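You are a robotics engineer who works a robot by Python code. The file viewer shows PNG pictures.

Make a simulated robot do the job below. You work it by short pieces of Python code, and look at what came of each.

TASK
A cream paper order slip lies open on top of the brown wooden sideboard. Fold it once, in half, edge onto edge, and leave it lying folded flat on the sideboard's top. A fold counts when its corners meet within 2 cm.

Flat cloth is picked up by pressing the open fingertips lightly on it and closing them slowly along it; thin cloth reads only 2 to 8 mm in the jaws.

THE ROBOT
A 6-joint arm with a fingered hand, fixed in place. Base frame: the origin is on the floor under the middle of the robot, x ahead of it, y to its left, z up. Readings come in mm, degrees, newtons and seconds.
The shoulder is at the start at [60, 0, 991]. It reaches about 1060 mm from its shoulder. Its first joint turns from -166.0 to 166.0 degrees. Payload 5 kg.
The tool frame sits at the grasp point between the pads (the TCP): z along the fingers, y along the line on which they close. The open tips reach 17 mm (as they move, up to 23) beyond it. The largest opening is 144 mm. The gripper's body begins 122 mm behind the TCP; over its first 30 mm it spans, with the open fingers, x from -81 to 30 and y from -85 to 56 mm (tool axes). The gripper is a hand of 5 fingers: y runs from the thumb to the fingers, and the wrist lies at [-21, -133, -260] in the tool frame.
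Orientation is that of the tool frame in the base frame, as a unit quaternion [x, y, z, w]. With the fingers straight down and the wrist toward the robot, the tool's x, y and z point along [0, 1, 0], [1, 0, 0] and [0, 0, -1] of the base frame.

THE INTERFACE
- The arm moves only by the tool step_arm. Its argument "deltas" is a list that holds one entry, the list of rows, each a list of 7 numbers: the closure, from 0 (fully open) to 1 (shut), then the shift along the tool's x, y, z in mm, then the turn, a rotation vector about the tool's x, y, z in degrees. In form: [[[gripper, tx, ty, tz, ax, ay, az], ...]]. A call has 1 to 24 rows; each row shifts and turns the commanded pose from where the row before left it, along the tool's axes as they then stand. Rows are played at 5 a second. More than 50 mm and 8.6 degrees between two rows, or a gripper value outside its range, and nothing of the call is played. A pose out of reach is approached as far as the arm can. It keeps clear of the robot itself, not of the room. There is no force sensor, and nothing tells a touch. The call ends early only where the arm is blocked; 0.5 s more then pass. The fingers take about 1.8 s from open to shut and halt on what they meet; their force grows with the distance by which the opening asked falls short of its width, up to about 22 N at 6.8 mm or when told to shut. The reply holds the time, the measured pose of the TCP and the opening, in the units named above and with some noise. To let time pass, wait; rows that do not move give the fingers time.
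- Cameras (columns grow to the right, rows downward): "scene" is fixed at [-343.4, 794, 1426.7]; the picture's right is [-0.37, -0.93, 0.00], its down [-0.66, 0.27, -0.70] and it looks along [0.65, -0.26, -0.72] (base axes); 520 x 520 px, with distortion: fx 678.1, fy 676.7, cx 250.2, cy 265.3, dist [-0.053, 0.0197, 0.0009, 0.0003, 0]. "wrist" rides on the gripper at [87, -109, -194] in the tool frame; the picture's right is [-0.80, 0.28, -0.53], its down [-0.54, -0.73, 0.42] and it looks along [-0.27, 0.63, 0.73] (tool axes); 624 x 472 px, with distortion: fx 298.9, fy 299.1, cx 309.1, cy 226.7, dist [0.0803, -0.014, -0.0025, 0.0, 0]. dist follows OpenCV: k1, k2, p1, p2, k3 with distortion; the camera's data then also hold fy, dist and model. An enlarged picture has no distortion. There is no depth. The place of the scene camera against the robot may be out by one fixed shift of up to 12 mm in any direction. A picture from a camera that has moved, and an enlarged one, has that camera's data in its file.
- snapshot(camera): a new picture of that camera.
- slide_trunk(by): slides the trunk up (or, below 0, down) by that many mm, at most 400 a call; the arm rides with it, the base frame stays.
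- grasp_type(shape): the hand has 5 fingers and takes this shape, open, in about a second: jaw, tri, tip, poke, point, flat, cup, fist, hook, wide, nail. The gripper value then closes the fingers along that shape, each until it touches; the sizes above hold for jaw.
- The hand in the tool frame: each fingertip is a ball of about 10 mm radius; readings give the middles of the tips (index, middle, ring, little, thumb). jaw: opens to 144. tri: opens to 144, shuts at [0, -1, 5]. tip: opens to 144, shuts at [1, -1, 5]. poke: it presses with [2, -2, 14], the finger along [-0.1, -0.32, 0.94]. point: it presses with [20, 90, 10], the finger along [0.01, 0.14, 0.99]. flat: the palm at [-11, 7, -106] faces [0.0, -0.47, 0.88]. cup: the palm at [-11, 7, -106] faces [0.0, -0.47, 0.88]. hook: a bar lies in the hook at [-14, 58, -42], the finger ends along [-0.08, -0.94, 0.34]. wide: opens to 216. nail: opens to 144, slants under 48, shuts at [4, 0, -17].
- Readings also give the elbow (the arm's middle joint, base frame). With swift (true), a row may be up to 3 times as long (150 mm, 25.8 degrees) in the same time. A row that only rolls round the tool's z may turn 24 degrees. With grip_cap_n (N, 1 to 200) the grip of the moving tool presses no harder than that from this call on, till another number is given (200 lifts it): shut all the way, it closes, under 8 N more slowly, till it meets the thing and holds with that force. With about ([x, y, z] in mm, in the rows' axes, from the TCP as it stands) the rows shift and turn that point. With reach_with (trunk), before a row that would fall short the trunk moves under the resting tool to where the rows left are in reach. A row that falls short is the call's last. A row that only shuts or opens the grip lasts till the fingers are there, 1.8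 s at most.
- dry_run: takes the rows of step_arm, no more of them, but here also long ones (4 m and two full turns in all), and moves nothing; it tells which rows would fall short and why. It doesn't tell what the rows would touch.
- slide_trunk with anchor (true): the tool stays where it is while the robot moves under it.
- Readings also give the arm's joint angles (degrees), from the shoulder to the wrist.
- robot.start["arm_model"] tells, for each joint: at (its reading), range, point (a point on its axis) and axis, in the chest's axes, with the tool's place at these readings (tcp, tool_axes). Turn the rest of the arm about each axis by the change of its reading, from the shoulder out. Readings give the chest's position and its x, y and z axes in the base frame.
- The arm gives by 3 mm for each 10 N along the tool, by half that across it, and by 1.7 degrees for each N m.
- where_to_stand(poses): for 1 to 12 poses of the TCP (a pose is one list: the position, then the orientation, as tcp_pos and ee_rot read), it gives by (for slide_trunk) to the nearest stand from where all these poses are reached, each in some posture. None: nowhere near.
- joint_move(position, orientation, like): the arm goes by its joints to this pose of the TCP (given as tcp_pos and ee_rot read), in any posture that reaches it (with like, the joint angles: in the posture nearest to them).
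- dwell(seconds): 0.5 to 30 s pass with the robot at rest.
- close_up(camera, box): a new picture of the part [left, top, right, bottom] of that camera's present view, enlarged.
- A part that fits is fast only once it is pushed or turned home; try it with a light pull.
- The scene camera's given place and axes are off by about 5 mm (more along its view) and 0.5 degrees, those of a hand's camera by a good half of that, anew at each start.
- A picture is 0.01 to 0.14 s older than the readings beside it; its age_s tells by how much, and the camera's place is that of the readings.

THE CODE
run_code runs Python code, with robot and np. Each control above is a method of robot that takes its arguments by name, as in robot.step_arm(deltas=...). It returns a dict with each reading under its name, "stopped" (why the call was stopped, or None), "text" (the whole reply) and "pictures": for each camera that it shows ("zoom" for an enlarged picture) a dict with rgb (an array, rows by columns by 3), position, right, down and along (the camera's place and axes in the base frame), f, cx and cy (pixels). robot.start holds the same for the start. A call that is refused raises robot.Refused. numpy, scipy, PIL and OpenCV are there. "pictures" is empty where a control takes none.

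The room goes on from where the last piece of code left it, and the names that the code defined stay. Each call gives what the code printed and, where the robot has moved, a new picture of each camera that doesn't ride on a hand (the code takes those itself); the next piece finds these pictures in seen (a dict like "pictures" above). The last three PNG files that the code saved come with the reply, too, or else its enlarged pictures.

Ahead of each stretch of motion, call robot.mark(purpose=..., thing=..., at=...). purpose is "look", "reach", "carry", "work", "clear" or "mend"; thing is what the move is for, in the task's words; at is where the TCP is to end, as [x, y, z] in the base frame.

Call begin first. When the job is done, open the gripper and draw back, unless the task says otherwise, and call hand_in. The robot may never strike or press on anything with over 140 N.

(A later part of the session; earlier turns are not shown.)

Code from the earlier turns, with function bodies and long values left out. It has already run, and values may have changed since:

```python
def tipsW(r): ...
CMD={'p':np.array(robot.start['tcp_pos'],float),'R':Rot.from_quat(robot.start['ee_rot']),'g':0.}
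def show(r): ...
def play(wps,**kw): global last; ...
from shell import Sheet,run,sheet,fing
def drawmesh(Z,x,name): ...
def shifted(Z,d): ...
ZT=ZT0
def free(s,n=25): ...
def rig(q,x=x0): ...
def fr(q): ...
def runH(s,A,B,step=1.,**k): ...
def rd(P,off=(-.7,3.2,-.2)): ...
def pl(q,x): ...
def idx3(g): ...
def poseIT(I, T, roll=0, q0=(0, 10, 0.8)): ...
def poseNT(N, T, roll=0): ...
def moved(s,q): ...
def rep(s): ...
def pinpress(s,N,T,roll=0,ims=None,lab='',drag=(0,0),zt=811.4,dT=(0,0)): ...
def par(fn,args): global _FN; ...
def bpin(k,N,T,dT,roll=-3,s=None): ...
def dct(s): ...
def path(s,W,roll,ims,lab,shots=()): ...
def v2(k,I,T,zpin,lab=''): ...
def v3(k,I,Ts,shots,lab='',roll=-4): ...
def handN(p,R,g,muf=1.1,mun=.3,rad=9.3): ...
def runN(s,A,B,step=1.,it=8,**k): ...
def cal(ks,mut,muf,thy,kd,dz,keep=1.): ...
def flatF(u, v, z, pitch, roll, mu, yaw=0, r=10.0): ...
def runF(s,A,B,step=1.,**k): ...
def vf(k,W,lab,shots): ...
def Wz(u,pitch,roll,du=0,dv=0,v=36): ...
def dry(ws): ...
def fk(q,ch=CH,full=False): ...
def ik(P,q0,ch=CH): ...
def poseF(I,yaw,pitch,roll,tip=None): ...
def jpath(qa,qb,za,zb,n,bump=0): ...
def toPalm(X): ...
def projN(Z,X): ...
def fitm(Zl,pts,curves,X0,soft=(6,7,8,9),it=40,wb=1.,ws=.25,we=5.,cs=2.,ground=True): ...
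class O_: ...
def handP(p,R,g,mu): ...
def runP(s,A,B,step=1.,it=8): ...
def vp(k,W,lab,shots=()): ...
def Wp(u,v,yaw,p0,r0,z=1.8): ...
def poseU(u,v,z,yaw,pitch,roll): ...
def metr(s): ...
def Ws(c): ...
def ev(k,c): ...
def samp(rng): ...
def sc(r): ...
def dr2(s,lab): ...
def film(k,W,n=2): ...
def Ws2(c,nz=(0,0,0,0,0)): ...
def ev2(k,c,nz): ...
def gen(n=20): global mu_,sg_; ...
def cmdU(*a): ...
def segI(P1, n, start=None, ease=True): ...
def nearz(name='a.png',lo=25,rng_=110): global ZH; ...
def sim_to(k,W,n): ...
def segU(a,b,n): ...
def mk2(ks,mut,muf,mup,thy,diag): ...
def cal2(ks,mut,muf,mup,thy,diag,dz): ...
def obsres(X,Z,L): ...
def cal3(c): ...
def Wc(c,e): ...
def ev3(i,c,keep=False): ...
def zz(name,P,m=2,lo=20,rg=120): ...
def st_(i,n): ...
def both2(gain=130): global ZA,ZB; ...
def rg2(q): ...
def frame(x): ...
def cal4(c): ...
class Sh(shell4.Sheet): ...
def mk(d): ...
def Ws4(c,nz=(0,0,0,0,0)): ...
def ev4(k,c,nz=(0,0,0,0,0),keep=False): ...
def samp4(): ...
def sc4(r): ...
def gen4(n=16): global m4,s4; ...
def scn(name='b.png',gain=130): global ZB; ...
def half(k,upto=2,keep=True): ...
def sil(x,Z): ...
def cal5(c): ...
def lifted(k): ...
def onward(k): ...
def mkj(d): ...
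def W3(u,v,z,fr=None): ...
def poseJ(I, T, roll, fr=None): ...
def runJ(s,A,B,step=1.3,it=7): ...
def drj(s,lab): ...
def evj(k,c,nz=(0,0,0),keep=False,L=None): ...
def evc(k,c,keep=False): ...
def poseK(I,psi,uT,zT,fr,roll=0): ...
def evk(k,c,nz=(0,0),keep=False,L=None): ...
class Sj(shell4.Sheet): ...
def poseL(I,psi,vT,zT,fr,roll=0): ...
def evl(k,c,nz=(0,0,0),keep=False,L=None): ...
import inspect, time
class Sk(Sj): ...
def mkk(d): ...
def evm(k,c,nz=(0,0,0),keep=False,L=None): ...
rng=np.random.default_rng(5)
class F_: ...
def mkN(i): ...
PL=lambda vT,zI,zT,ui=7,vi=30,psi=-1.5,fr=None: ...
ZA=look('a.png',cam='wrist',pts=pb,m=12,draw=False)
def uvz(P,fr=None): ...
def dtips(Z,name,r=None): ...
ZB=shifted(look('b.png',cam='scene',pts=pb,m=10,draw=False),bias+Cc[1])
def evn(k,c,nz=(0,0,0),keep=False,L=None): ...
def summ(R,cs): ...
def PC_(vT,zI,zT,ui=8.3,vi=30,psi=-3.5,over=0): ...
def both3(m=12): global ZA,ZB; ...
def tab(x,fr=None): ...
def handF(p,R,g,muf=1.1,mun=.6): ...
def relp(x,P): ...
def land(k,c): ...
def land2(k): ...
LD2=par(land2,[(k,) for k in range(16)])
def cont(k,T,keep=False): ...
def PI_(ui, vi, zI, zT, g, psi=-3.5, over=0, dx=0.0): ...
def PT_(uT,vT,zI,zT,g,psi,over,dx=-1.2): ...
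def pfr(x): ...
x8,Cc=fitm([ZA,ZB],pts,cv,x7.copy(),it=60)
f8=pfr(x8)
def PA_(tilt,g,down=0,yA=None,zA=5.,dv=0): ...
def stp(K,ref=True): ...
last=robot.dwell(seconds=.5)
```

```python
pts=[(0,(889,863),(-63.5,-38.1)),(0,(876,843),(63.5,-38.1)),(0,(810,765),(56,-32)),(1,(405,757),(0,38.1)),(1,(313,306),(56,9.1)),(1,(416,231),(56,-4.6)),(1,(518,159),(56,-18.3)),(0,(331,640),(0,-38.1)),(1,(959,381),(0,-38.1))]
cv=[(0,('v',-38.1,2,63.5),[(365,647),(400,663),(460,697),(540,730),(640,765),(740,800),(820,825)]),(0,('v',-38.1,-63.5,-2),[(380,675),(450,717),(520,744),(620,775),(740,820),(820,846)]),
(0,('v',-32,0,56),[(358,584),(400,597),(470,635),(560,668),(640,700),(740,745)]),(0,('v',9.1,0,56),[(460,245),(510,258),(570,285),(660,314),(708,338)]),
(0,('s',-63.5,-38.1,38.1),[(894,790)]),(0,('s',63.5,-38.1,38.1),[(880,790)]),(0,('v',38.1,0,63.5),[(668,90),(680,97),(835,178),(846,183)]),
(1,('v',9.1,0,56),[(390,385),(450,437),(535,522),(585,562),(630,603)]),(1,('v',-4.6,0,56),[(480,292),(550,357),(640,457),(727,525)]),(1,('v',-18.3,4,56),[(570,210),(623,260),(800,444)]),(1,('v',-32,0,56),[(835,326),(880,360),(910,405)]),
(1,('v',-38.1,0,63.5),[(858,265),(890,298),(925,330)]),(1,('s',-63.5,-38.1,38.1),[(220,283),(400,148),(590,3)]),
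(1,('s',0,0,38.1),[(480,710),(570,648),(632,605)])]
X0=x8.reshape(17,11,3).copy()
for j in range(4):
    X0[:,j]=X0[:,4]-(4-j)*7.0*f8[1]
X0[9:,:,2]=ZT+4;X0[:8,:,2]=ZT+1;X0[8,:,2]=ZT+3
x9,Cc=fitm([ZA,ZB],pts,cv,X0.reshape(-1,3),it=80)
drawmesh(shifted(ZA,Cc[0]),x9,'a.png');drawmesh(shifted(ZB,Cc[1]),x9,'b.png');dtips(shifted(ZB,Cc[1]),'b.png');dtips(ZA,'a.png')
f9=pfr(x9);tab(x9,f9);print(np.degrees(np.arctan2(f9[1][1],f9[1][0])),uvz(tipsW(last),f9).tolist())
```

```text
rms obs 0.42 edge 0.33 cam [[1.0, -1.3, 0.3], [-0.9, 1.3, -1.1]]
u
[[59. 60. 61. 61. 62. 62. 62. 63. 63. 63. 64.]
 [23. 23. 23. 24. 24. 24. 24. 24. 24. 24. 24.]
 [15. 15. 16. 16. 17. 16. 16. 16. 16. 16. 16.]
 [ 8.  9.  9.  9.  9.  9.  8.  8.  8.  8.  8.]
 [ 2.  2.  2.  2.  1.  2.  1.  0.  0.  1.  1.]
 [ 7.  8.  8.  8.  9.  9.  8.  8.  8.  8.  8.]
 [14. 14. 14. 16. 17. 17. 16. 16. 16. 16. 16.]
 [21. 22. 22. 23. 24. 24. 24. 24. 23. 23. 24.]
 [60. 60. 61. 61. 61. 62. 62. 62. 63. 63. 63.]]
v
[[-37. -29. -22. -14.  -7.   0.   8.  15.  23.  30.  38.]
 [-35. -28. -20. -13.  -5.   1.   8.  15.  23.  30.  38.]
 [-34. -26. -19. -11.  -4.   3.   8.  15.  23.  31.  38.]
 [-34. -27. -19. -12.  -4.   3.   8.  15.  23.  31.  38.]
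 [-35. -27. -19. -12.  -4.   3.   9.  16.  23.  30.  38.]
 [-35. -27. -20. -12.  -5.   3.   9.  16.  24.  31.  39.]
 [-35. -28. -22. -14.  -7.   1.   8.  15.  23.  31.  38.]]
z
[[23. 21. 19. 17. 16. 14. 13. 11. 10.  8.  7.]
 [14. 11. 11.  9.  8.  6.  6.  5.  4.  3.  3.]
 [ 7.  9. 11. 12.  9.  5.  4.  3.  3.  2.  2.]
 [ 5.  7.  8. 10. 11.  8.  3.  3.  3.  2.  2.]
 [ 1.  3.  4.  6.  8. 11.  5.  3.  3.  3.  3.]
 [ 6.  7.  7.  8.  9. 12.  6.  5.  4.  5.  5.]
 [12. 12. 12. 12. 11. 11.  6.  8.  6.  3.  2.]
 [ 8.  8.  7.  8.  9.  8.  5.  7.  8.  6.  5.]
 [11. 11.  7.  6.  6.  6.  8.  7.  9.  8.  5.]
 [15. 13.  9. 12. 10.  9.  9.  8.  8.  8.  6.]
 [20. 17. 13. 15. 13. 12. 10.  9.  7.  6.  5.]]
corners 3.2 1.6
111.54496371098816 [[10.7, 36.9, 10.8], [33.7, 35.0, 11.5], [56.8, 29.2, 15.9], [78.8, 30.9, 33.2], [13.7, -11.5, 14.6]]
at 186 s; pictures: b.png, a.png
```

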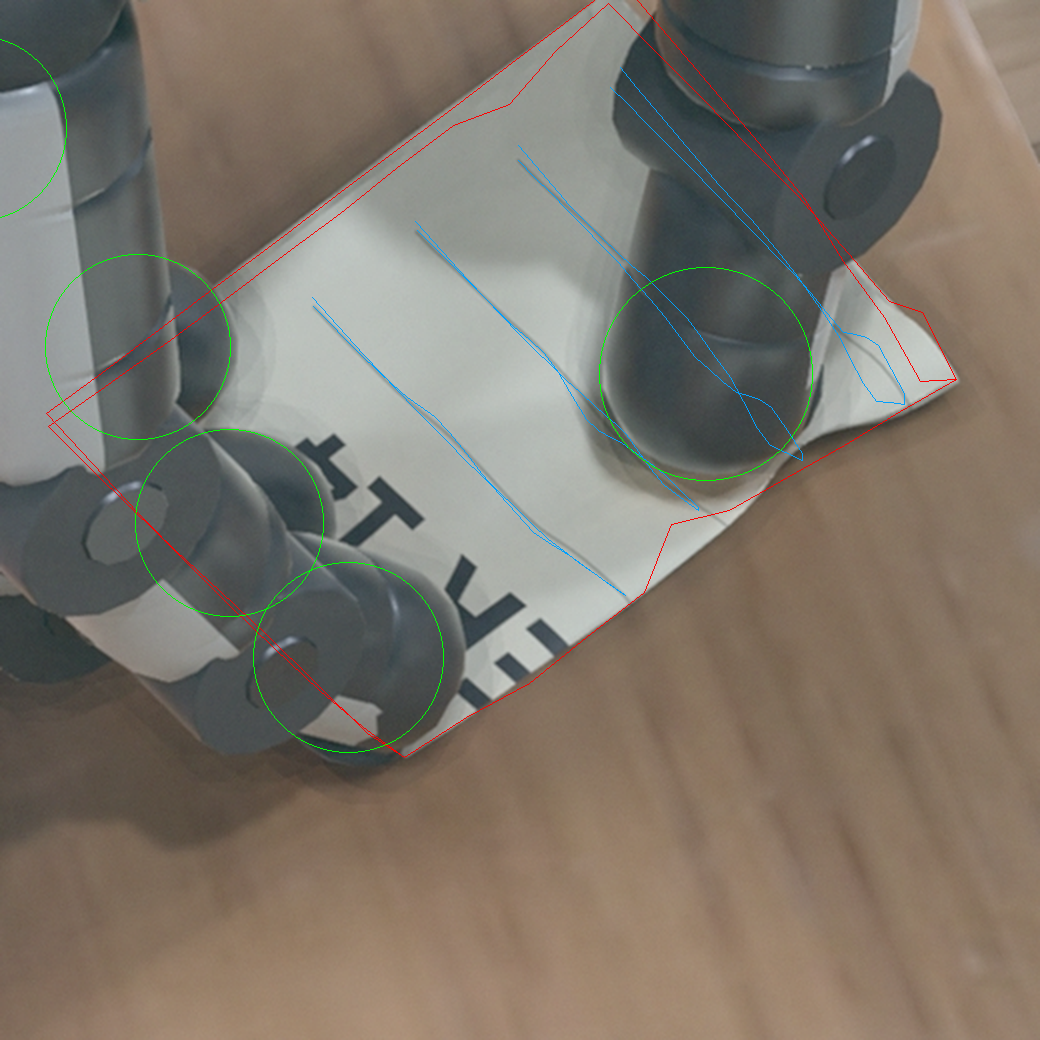

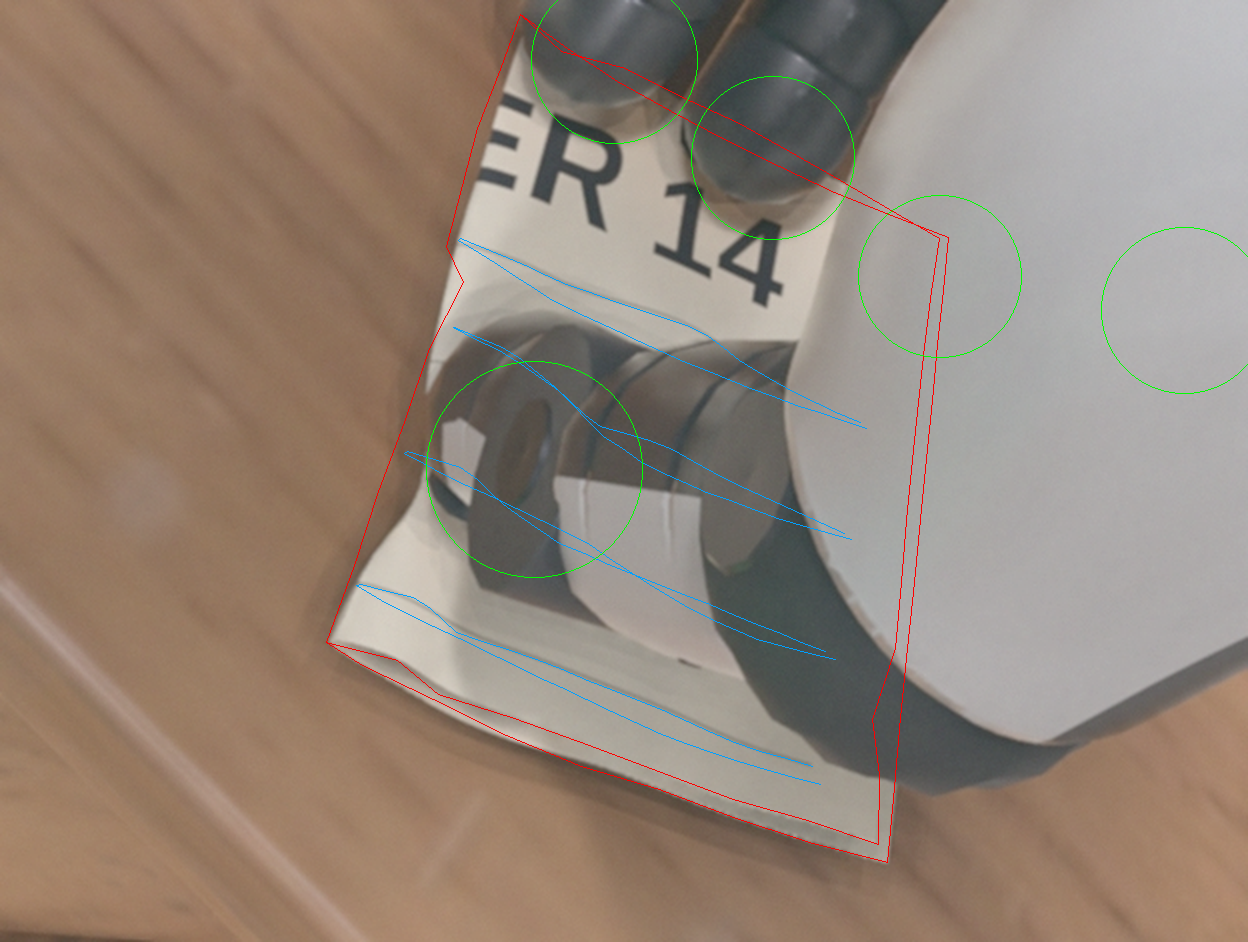

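```python
def ini(kind):
    X=np.zeros((17,11,3))
    for i in range(17):
        for j in range(11):
            s=(i-8)*7.94;v=-38.1+j*7.62;z=1 if i<8 else (3 if i==8 else 4.5)
            if j<4:
                d=(3-j)*7.62;z+=d*.45;v+=d*.12
            X[i,j]=W3(abs(s)+(.5 if i==8 else 0),v,z,f9)
    if kind==1:X[8,2]=W3(7,-20,8,f9);X[9,2]=W3(7,-21,14,f9);X[7,2]=W3(9,-22,1,f9)
    if kind==2:X[8,3]=W3(6,-14,6,f9);X[9,3]=W3(7,-14,11,f9);X[7,3]=W3(9,-15,1,f9)
    return X.reshape(-1,3)
cv2=cv+[(1,('s',0,-10,9),[(680,563),(727,525)]),(1,('s',0,-38,-28),[(910,410),(935,395)])]
FT=[]
for kind in(0,1,2):
    x_,C_=fitm([ZA,ZB],pts,cv2,ini(kind),it=70);FT.append((x_,C_));tab(x_,f9);drawmesh(shifted(ZB,C_[1]),x_,'abc'[kind]+'.png')
```

```text
rms obs 0.47 edge 0.2 cam [[0.6, -1.3, -0.1], [-0.6, 1.3, -0.6]]
u
[[61. 62. 62. 63. 63. 63. 64. 64. 65. 65. 65.]
 [24. 24. 25. 25. 26. 26. 26. 26. 25. 25. 25.]
 [16. 17. 17. 18. 18. 18. 18. 18. 17. 17. 17.]
 [ 8.  9.  9. 10. 10. 10. 10. 10. 10.  9.  9.]
 [ 1.  1.  1.  2.  2.  2.  2.  2.  2.  2.  1.]
 [ 8.  8.  9. 10. 10.  9.  9.  9.  9.  9.  9.]
 [16. 16. 17. 18. 18. 17. 17. 17. 17. 17. 17.]
 [23. 23. 24. 25. 25. 25. 25. 25. 25. 25. 25.]
 [60. 62. 63. 63. 64. 64. 64. 65. 65. 65. 65.]]
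v
[[-36. -29. -21. -14.  -6.   1.   9.  16.  24.  32.  39.]
 [-36. -29. -21. -14.  -7.   1.   8.  16.  23.  31.  39.]
 [-35. -28. -20. -13.  -7.   1.   8.  16.  23.  31.  38.]
 [-34. -27. -20. -12.  -7.   0.   8.  16.  23.  31.  38.]
 [-34. -27. -20. -13.  -6.   1.   8.  16.  23.  31.  38.]
 [-35. -27. -20. -13.  -6.   1.   8.  16.  24.  31.  38.]
 [-34. -28. -21. -16.  -8.  -1.   7.  15.  22.  30.  37.]]
z
[[20. 18. 17. 16. 15. 13. 11. 10.  9.  9.  9.]
 [12. 10.  8.  6.  5.  4.  4.  4.  4.  5.  5.]
 [ 8.  6.  4.  3.  5.  7.  6.  5.  4.  4.  4.]
 [ 6.  4.  3.  5.  8.  7.  6.  5.  4.  4.  4.]
 [ 7.  5.  4.  3.  8.  7.  6.  4.  4.  4.  4.]
 [ 8.  7.  5.  2.  8.  6.  5.  5.  4.  5.  5.]
 [11. 10.  7.  3.  6.  9.  7.  6.  5.  4.  5.]
 [10.  9.  9.  5.  7. 10.  8.  7.  6.  4.  5.]
 [12. 13. 10.  7.  9. 11. 10.  9.  6.  4.  5.]
 [12. 15. 12.  9. 10. 11.  9.  6.  6.  6.  6.]
 [19. 14. 17. 12. 10.  9.  8.  8.  7.  7.  7.]]
corners 2.6 2.3
rms obs 0.47 edge 0.12 cam [[0.6, -1.3, -0.1], [-0.6, 1.3, -0.7]]
u
[[61. 62. 62. 63. 63. 63. 64. 64. 64. 64. 64.]
 [24. 24. 25. 26. 26. 26. 26. 25. 25. 25. 25.]
 [16. 16. 17. 18. 18. 18. 18. 18. 17. 17. 17.]
 [ 8.  9.  9. 10. 10. 10. 10. 10.  9.  9.  9.]
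 [ 1.  1.  1.  2.  2.  2.  2.  2.  2.  1.  1.]
 [ 8.  9.  9. 10. 10. 10.  9.  9.  9.  9.  9.]
 [16. 16. 17. 18. 18. 18. 17. 17. 17. 17. 17.]
 [23. 23. 24. 25. 26. 26. 25. 25. 25. 25. 25.]
 [60. 62. 62. 63. 64. 64. 64. 64. 64. 65. 65.]]
v
[[-36. -29. -21. -14.  -6.   1.   9.  16.  24.  32.  39.]
 [-36. -29. -21. -14.  -7.   1.   8.  16.  23.  31.  39.]
 [-35. -27. -20. -13.  -7.   1.   8.  16.  23.  31.  38.]
 [-34. -27. -20. -13.  -7.   0.   8.  15.  23.  31.  38.]
 [-34. -27. -20. -13.  -6.   1.   8.  16.  23.  31.  38.]
 [-35. -28. -21. -14.  -6.   1.   9.  16.  24.  31.  39.]
 [-34. -29. -21. -15.  -8.  -0.   7.  15.  22.  30.  38.]]
z
[[20. 18. 17. 16. 15. 13. 12. 10.  9.  9.  9.]
 [12. 10.  8.  6.  5.  4.  4.  4.  4.  4.  5.]
 [ 8.  6.  4.  2.  4.  4.  3.  3.  3.  3.  4.]
 [ 6.  4.  2.  2.  5.  5.  4.  3.  3.  3.  4.]
 [ 5.  7.  4.  2.  6.  6.  5.  4.  3.  4.  4.]
 [ 8.  7.  5.  2.  7.  6.  5.  5.  4.  5.  5.]
 [11. 10.  6.  2.  5.  8.  7.  7.  6.  4.  4.]
 [10.  8.  5.  4.  5.  8.  7.  8.  7.  6.  5.]
 [11. 12.  9.  6.  6.  7.  8. 10.  7.  6.  5.]
 [13. 15. 12.  9. 10. 11.  9.  7.  6.  6.  6.]
 [19. 15. 17. 12. 10.  9.  8.  8.  7.  7.  7.]]
corners 2.5 2.6
rms obs 0.52 edge 0.12 cam [[0.5, -1.1, 0.2], [-0.5, 1.1, -0.6]]
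u
[[62. 63. 62. 62. 62. 62. 62. 62. 63. 63. 63.]
 [24. 24. 25. 25. 25. 25. 24. 24. 24. 24. 24.]
 [16. 17. 17. 17. 17. 17. 17. 17. 16. 16. 16.]
 [ 9. 10.  9.  9.  9.  9.  9.  9.  8.  8.  8.]
 [ 1.  2.  3.  8.  4.  3.  1.  1.  1.  1.  1.]
 [ 7.  7.  7.  8.  8.  8.  8.  9.  9.  9.  9.]
 [14. 14. 14. 15. 16. 16. 16. 16. 17. 17. 17.]
 [21. 21. 22. 23. 24. 24. 24. 24. 24. 24. 24.]
 [58. 60. 61. 62. 62. 63. 63. 64. 64. 64. 64.]]
v
[[-35. -28. -20. -13.  -5.   3.  10.  18.  25.  33.  40.]
 [-36. -29. -22. -14.  -7.   1.   8.  16.  23.  31.  39.]
 [-35. -27. -21. -15.  -7.   1.   8.  15.  23.  31.  38.]
 [-34. -26. -19. -13.  -7.   0.   8.  15.  23.  30.  38.]
 [-35. -27. -20. -12.  -5.   2.   9.  15.  23.  31.  38.]
 [-35. -27. -20. -12.  -5.   2.  10.  16.  23.  31.  38.]
 [-35. -28. -21. -15.  -8.  -0.   7.  15.  22.  30.  38.]]
z
[[19. 17. 17. 16. 16. 15. 14. 12. 11. 10.  9.]
 [12. 10.  8.  7.  7.  6.  5.  4.  3.  3.  3.]
 [ 9.  6.  4.  3.  3.  2.  2.  1.  2.  2.  3.]
 [ 8.  5.  3.  1.  1.  1.  1.  3.  4.  3.  3.]
 [ 7.  9.  5.  1.  1.  1.  3.  4.  4.  3.  3.]
 [ 8.  8.  9.  8.  7.  6.  5.  6.  6.  6.  6.]
 [13. 14. 15. 16. 14. 12.  8.  4.  5.  6.  6.]
 [10. 10. 11. 12. 14. 11. 10.  6.  4.  5.  6.]
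 [13. 14. 11. 10. 12. 10. 11.  8.  5.  5.  6.]
 [14. 16. 14. 10. 11. 12. 10.  7.  6.  6.  7.]
 [21. 18. 19. 14. 12. 11.  9.  9.  8.  9.  9.]]
corners 4.8 2.9
at 186 s; pictures: a.png, b.png, c.png
```

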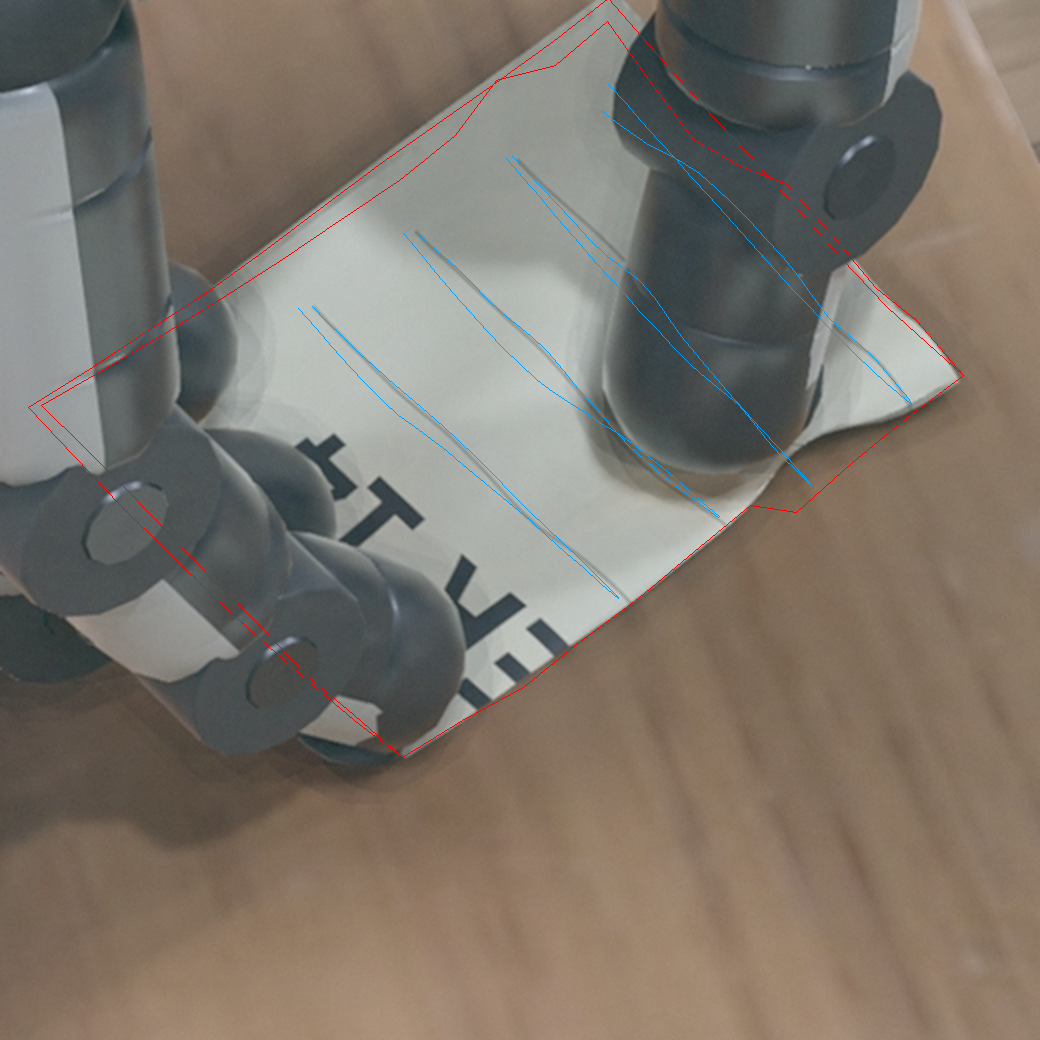

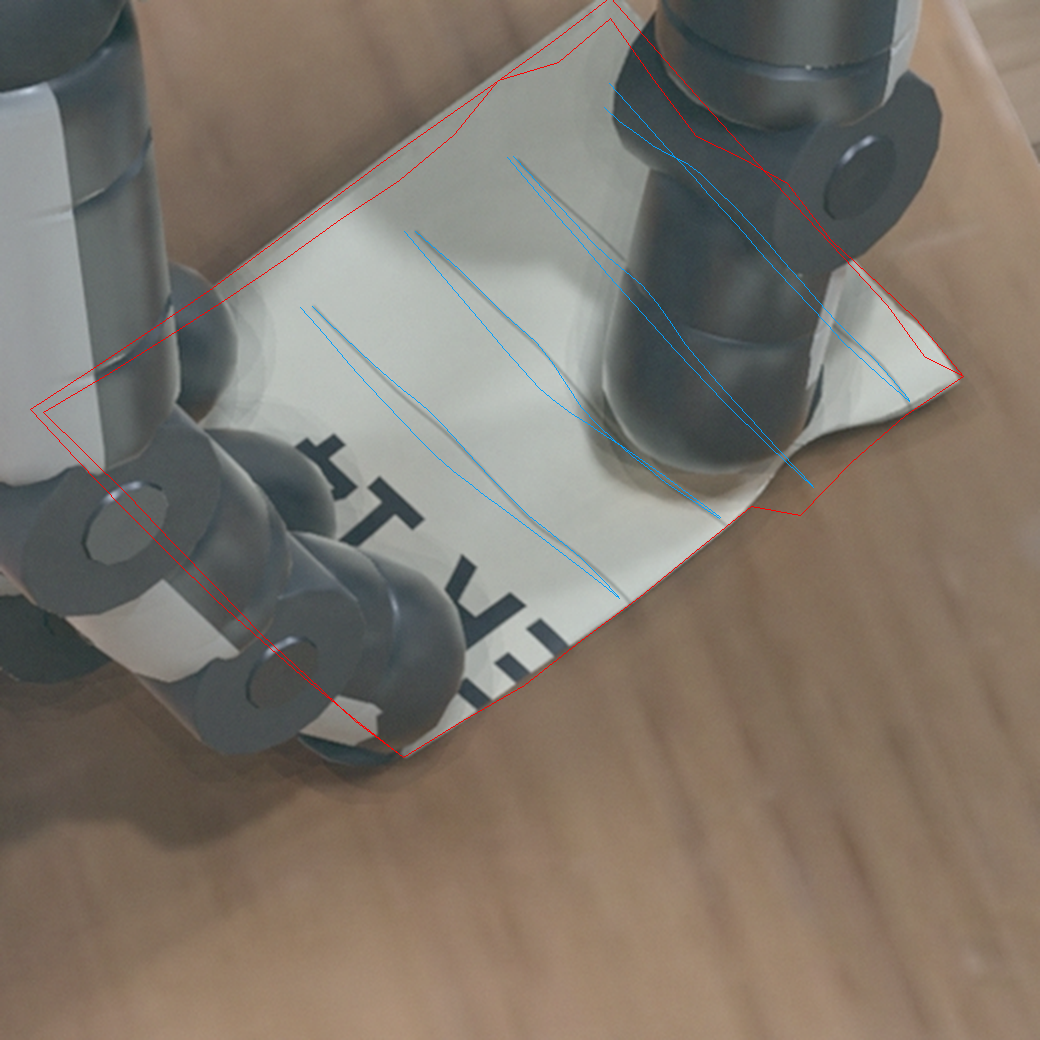

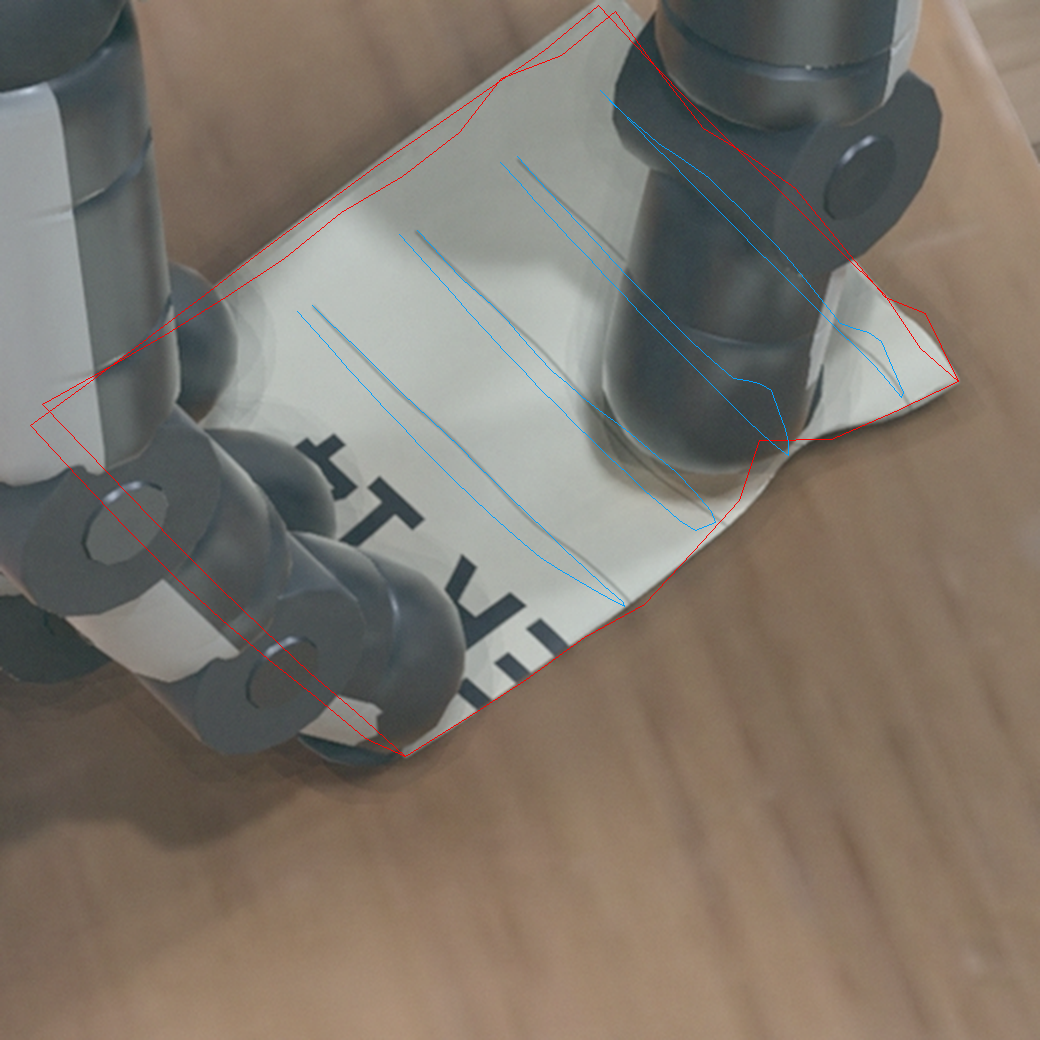

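```python
def mid(k,z,dpsi,du):
    _,c,fr,P0,_,_,d=LD2[k];s=mkk(d);s.firm=12;ui,vi,psi,v0=c;I=np.array([ui,vi,1.3])
    P=[P0]+[poseL(I,psi+dpsi*min(1,abs(a)/20),v0+a,b,fr) for a,b in((0,2),(-9,z),(-23,z),(-16,z))]
    for i in range(1,len(P)):runJ(s,P[i-1],P[i],1.2)
    return k,(c,fr,I,psi+dpsi),P[-1],metr(s),dct(s),drj(s,'%d z%.1f %s'%(k,z,metr(s)))
t0=time.time()
MD=par(mid,[(k,rng.uniform(2,3.2),rng.normal(0,1.5),0) for k in [0,1,2,3,4,5,6,7,8,9,12,13,14,15]*6]);print(time.time()-t0)
print(np.sort([r[3][0] for r in MD]))
sel=[r for r in MD if 2.2<r[3][0]<6.5];print(len(sel));sheet([r[5] for r in sel[:18]],'a.png',6)
```

```text
153.83931684494019
[ 0.2  0.3  0.3  0.3  0.3  0.3  0.3  0.3  0.3  0.3  0.3  0.4  0.4  0.4  0.4  0.4  0.4  0.4  0.4  0.4  0.4  0.4  0.4  0.4  0.4  0.5  0.5  0.5  0.5  0.5  0.5
  0.5  0.5  0.6  0.6  0.6  0.6  0.6  0.6  0.6  0.6  0.8  1.3  1.3  1.4  1.5  1.6  1.6  1.8  2.   2.   2.1  2.1  2.1  2.1  2.1  2.2  2.2  2.3  2.3  2.3  2.4
  2.4  2.5  2.5  2.5  2.5  2.6  2.6  2.6  2.7  2.7  2.8  2.8  2.8  2.9  3.   3.1  8.5  9.2  9.6  9.9 10.  10.1]
20
at 186 s; pictures: a.png
```

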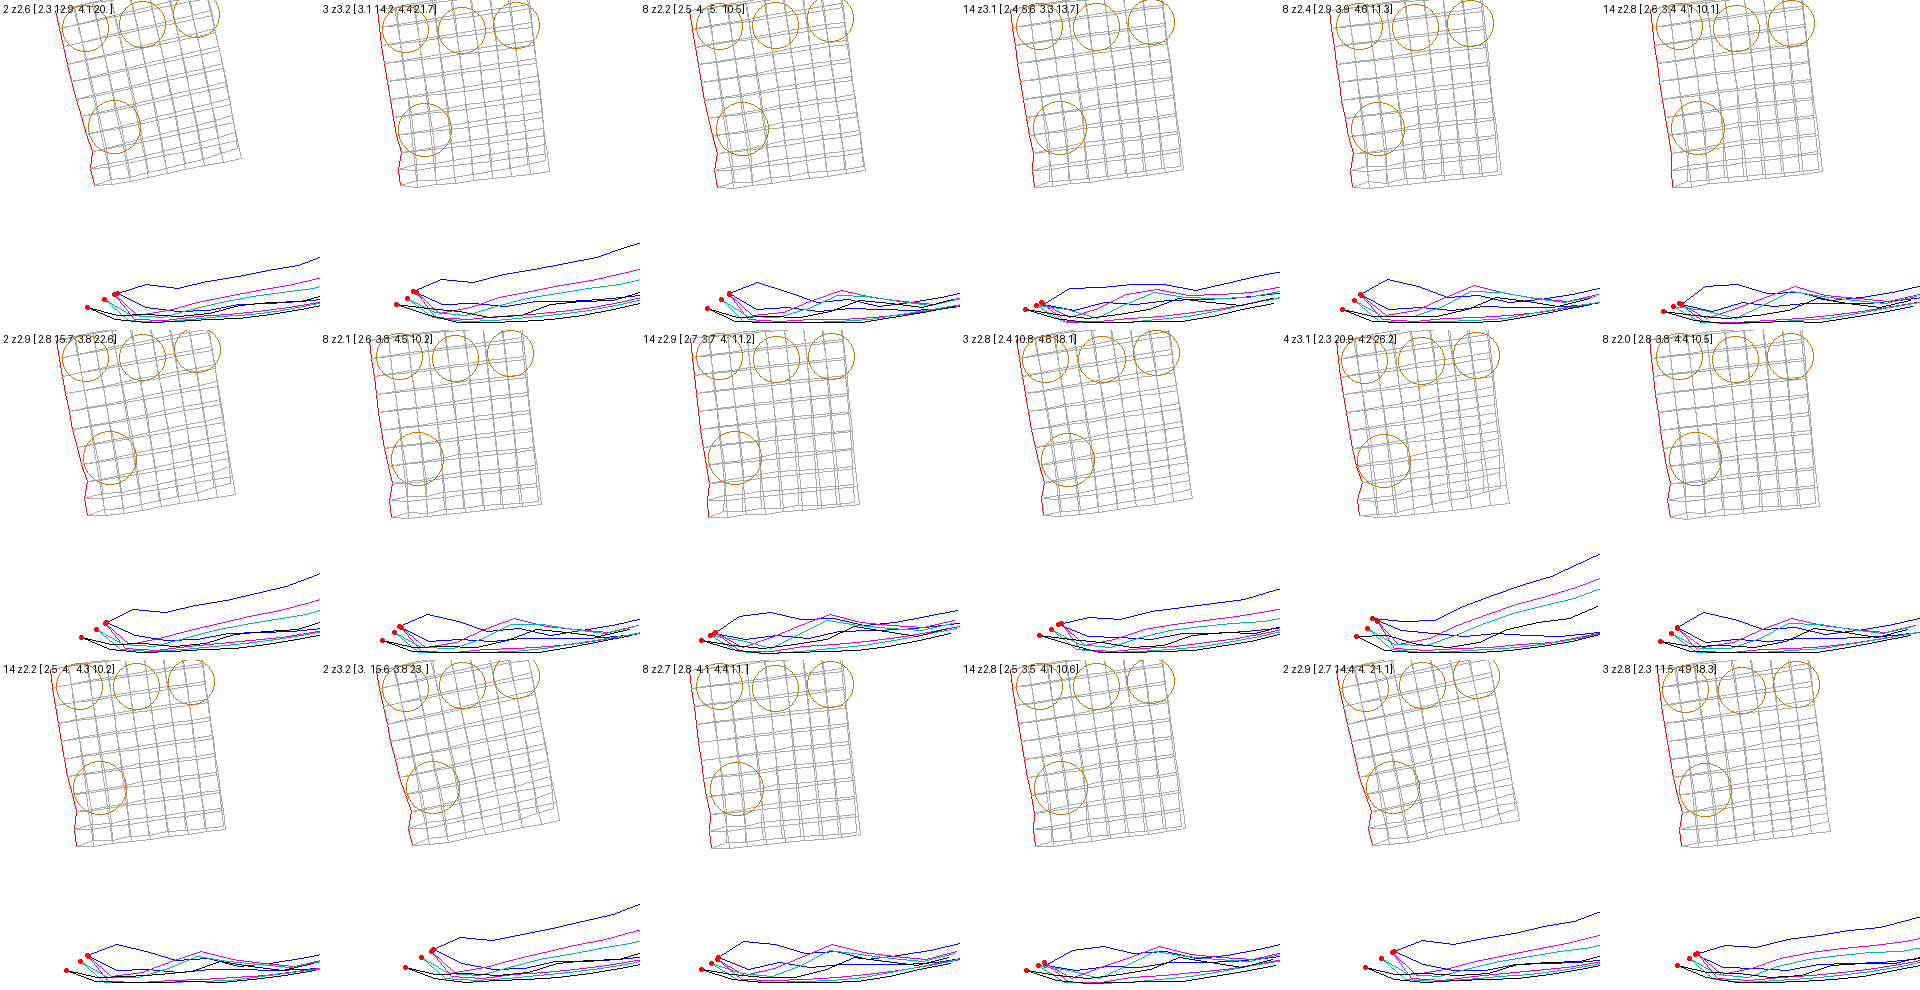

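```python
def lift(s,B):
    s.firm=0;runJ(s,B,(B[0]+[0,0,8],B[1],B[2]),1.8);runJ(s,(B[0]+[0,0,8],B[1],B[2]),(B[0]+[0,0,32],B[1],B[2]),5);free(s,8)
def con2(n,opt):
    k,(c,fr,I,psi),P0,_,d,_=sel[n];s=mkk(d);s.firm=12;v0=c[3]
    if opt=='A':P=[P0]
    if opt=='B':P=[P0]+[poseL(I,psi,v0+a,2.3,fr) for a in(-26,-39)]
    if opt=='Bo':P=[P0]+[poseL(I,psi-dp,v0+a,2.3,fr) for a,dp in((-24,3),(-39,3))]
    if opt=='S':P=[P0]+[poseL(I,psi,v0+a,z,fr) for a,z in((-16,8),(-27,12),(-27,2),(-27,8),(-37,10),(-37,2))]
    for i in range(1,len(P)):runJ(s,P[i-1],P[i],1.2)
    m1=metr(s);lift(s,P[-1]);s.F=None
    return n,opt,m1,metr(s),0,rep(s),dct(s),drj(s,'%s %s'%(opt,metr(s)))
t0=time.time();cs=['A','B','Bo','S']
C2=par(con2,[(n,o) for o in cs for n in range(len(sel))]);print(time.time()-t0)
for o in cs:
    a=np.array([r[3] for r in C2 if r[1]==o]);print(o,a.mean(0).round(1),a.max(0))
sheet([r[7] for o in cs for r in C2 if r[1]==o and r[0] in(0,1,2,3,10)],'a.png',5)
```

```text
179.62019038200378
A [ 2.8  7.7  8.2 13.3] [ 3.5 21.4 12.8 23.1]
B [ 1.3  5.5  8.4 11.2] [ 1.7 17.5 15.4 18.9]
Bo [ 1.3  5.5  8.1 10.8] [ 1.7 17.3 13.2 18.8]
S [ 1.4  5.6  8.5 11.2] [ 1.8 17.8 14.7 19.4]
at 186 s; pictures: a.png
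```

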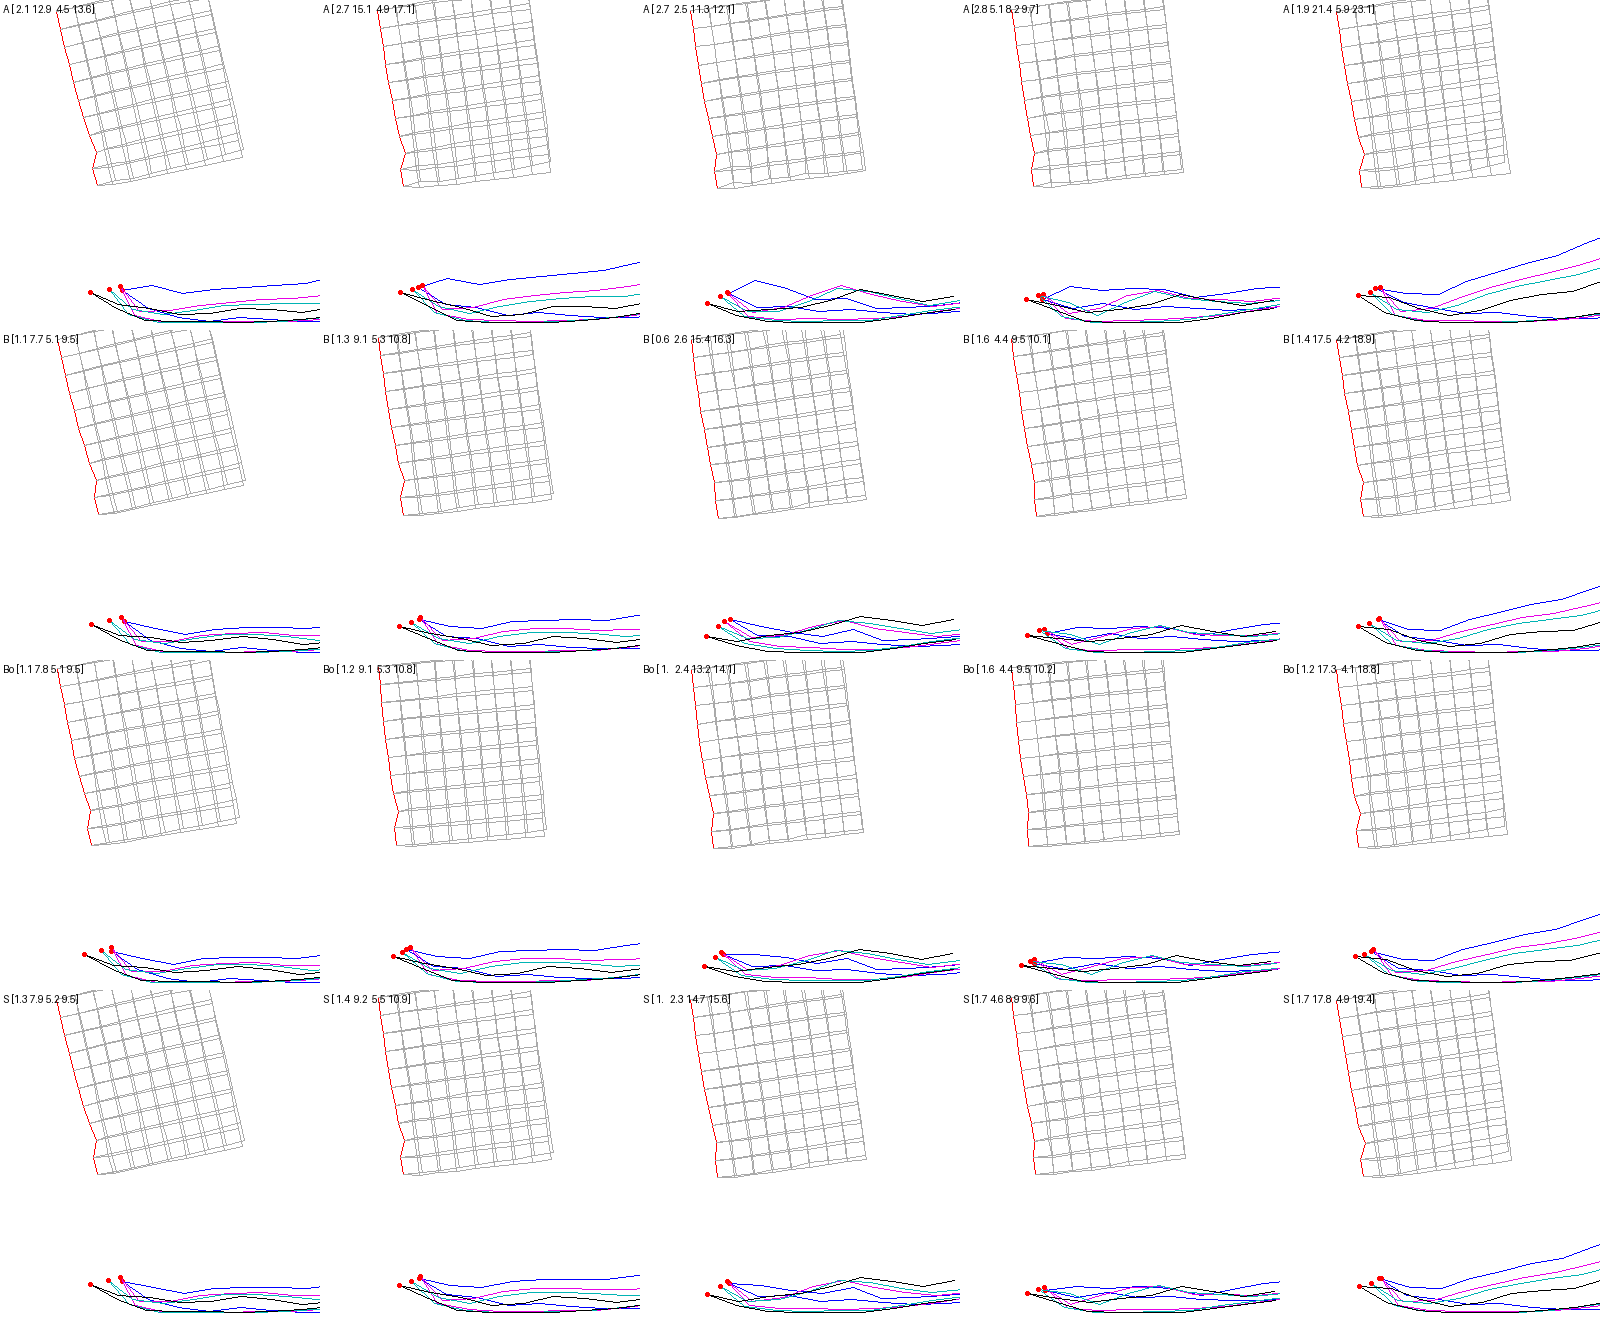

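```python
stp([(3.6,.755,1.3,.6),(3.35,.73,1.3,.1),(3.15,.705,1.3,-.2),(3.,.68,1.3,-.2)]);print(uvz(tipsW(last),f9).tolist())
```

```text
t 187.3 tcp [229.9, 705.3, 816.4] err [-0.5  4.   5.2] [-1.   0.3 -0.2] gap 48.6 g 0.68 stopped None
   index [8.0, 31.6, 5.2] thumb [0.2, -34.9, 3.5] | world [212.9 732.9 810.1] [240.1 671.8 814.1]
[[8.0, 31.6, 5.2], [-14.7, 34.5, 5.1], [-38.6, 34.2, 0.5], [-61.4, 36.1, -17.4], [0.2, -34.9, 3.5]] [107.2   3.   -0. ]
[[5.8, 20.6, 10.0], [28.4, 23.8, 9.9], [52.3, 23.9, 14.4], [14.3, -45.7, 14.0]]
[[10.7, 30.3, 10.0], [33.6, 29.8, 9.9], [57.2, 26.2, 14.4], [80.2, 25.3, 32.1], [8.6, -36.5, 14.0]]
[[9.8, 32.3, 10.0], [32.6, 33.5, 9.9], [56.5, 31.7, 14.4], [79.5, 32.5, 32.1], [12.8, -34.5, 14.0]]
at 187 s; pictures: scene, a.png, b.png
```

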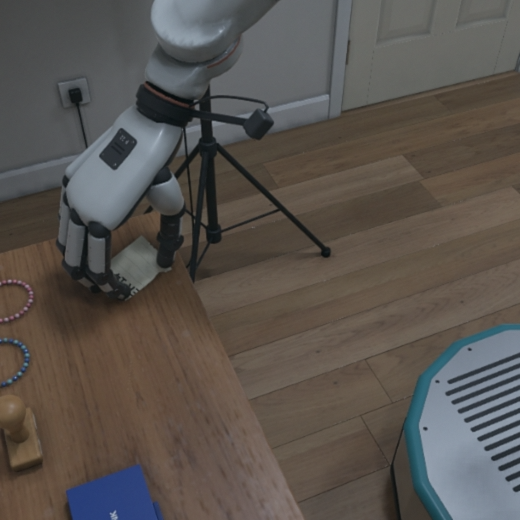

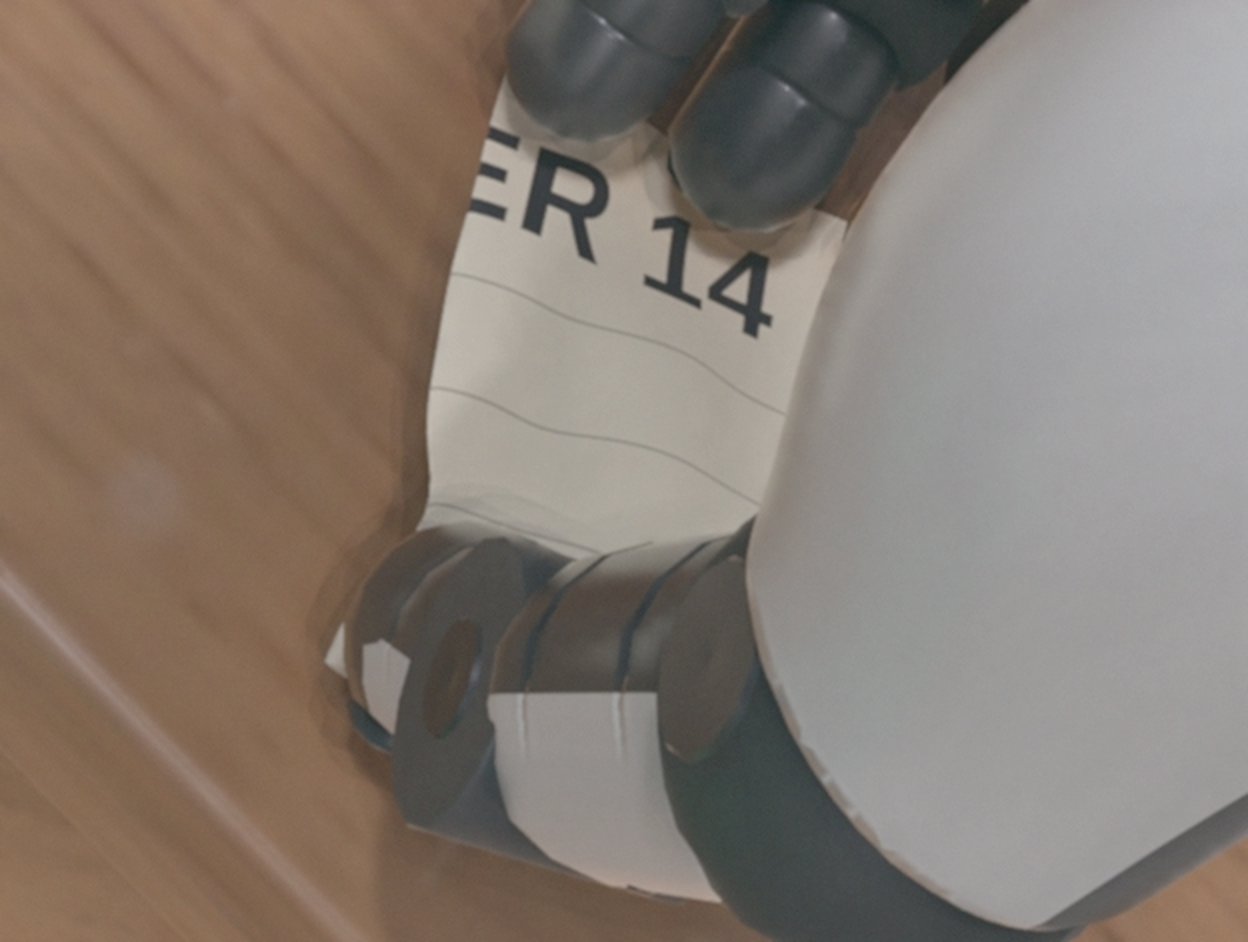

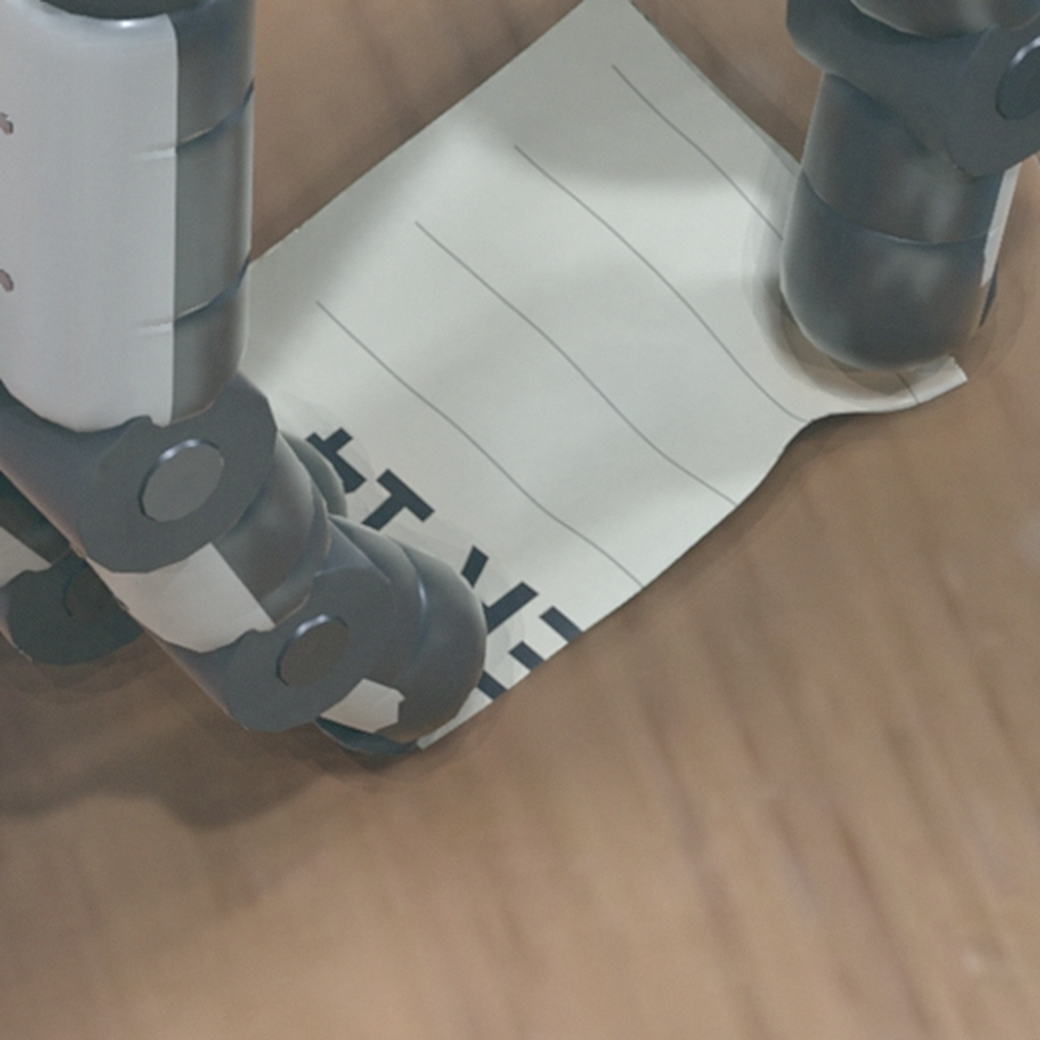

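```python
p0,R0_,g_=CMD['p'].copy(),CMD['R'],CMD['g']
ws=[(p0+[0,0,z],R0_,g_) for z in(3,6,10,16,24,33,41,46)]
robot.mark(purpose='clear',thing='cream paper order slip',at=[float(a) for a in ws[-1][0]])
play(ws);both3(5)
```

```text
t 189.3 tcp [229.4, 703.2, 858.0] err [-1.   1.9  0.8] [-0.5  0.1 -0.2] gap 46.1 g 0.68 stopped None
   index [7.8, 32.2, 6.2] thumb [-0.1, -34.5, 4.1] | world [212.4 731.3 850.4] [239.8 670.2 855.4]
[[4.9, 19.3, 50.3], [27.2, 19.4, 51.3], [51.0, 21.5, 56.8], [13.6, -47.2, 55.3]]
at 189 s; pictures: scene, a.png, b.png
```

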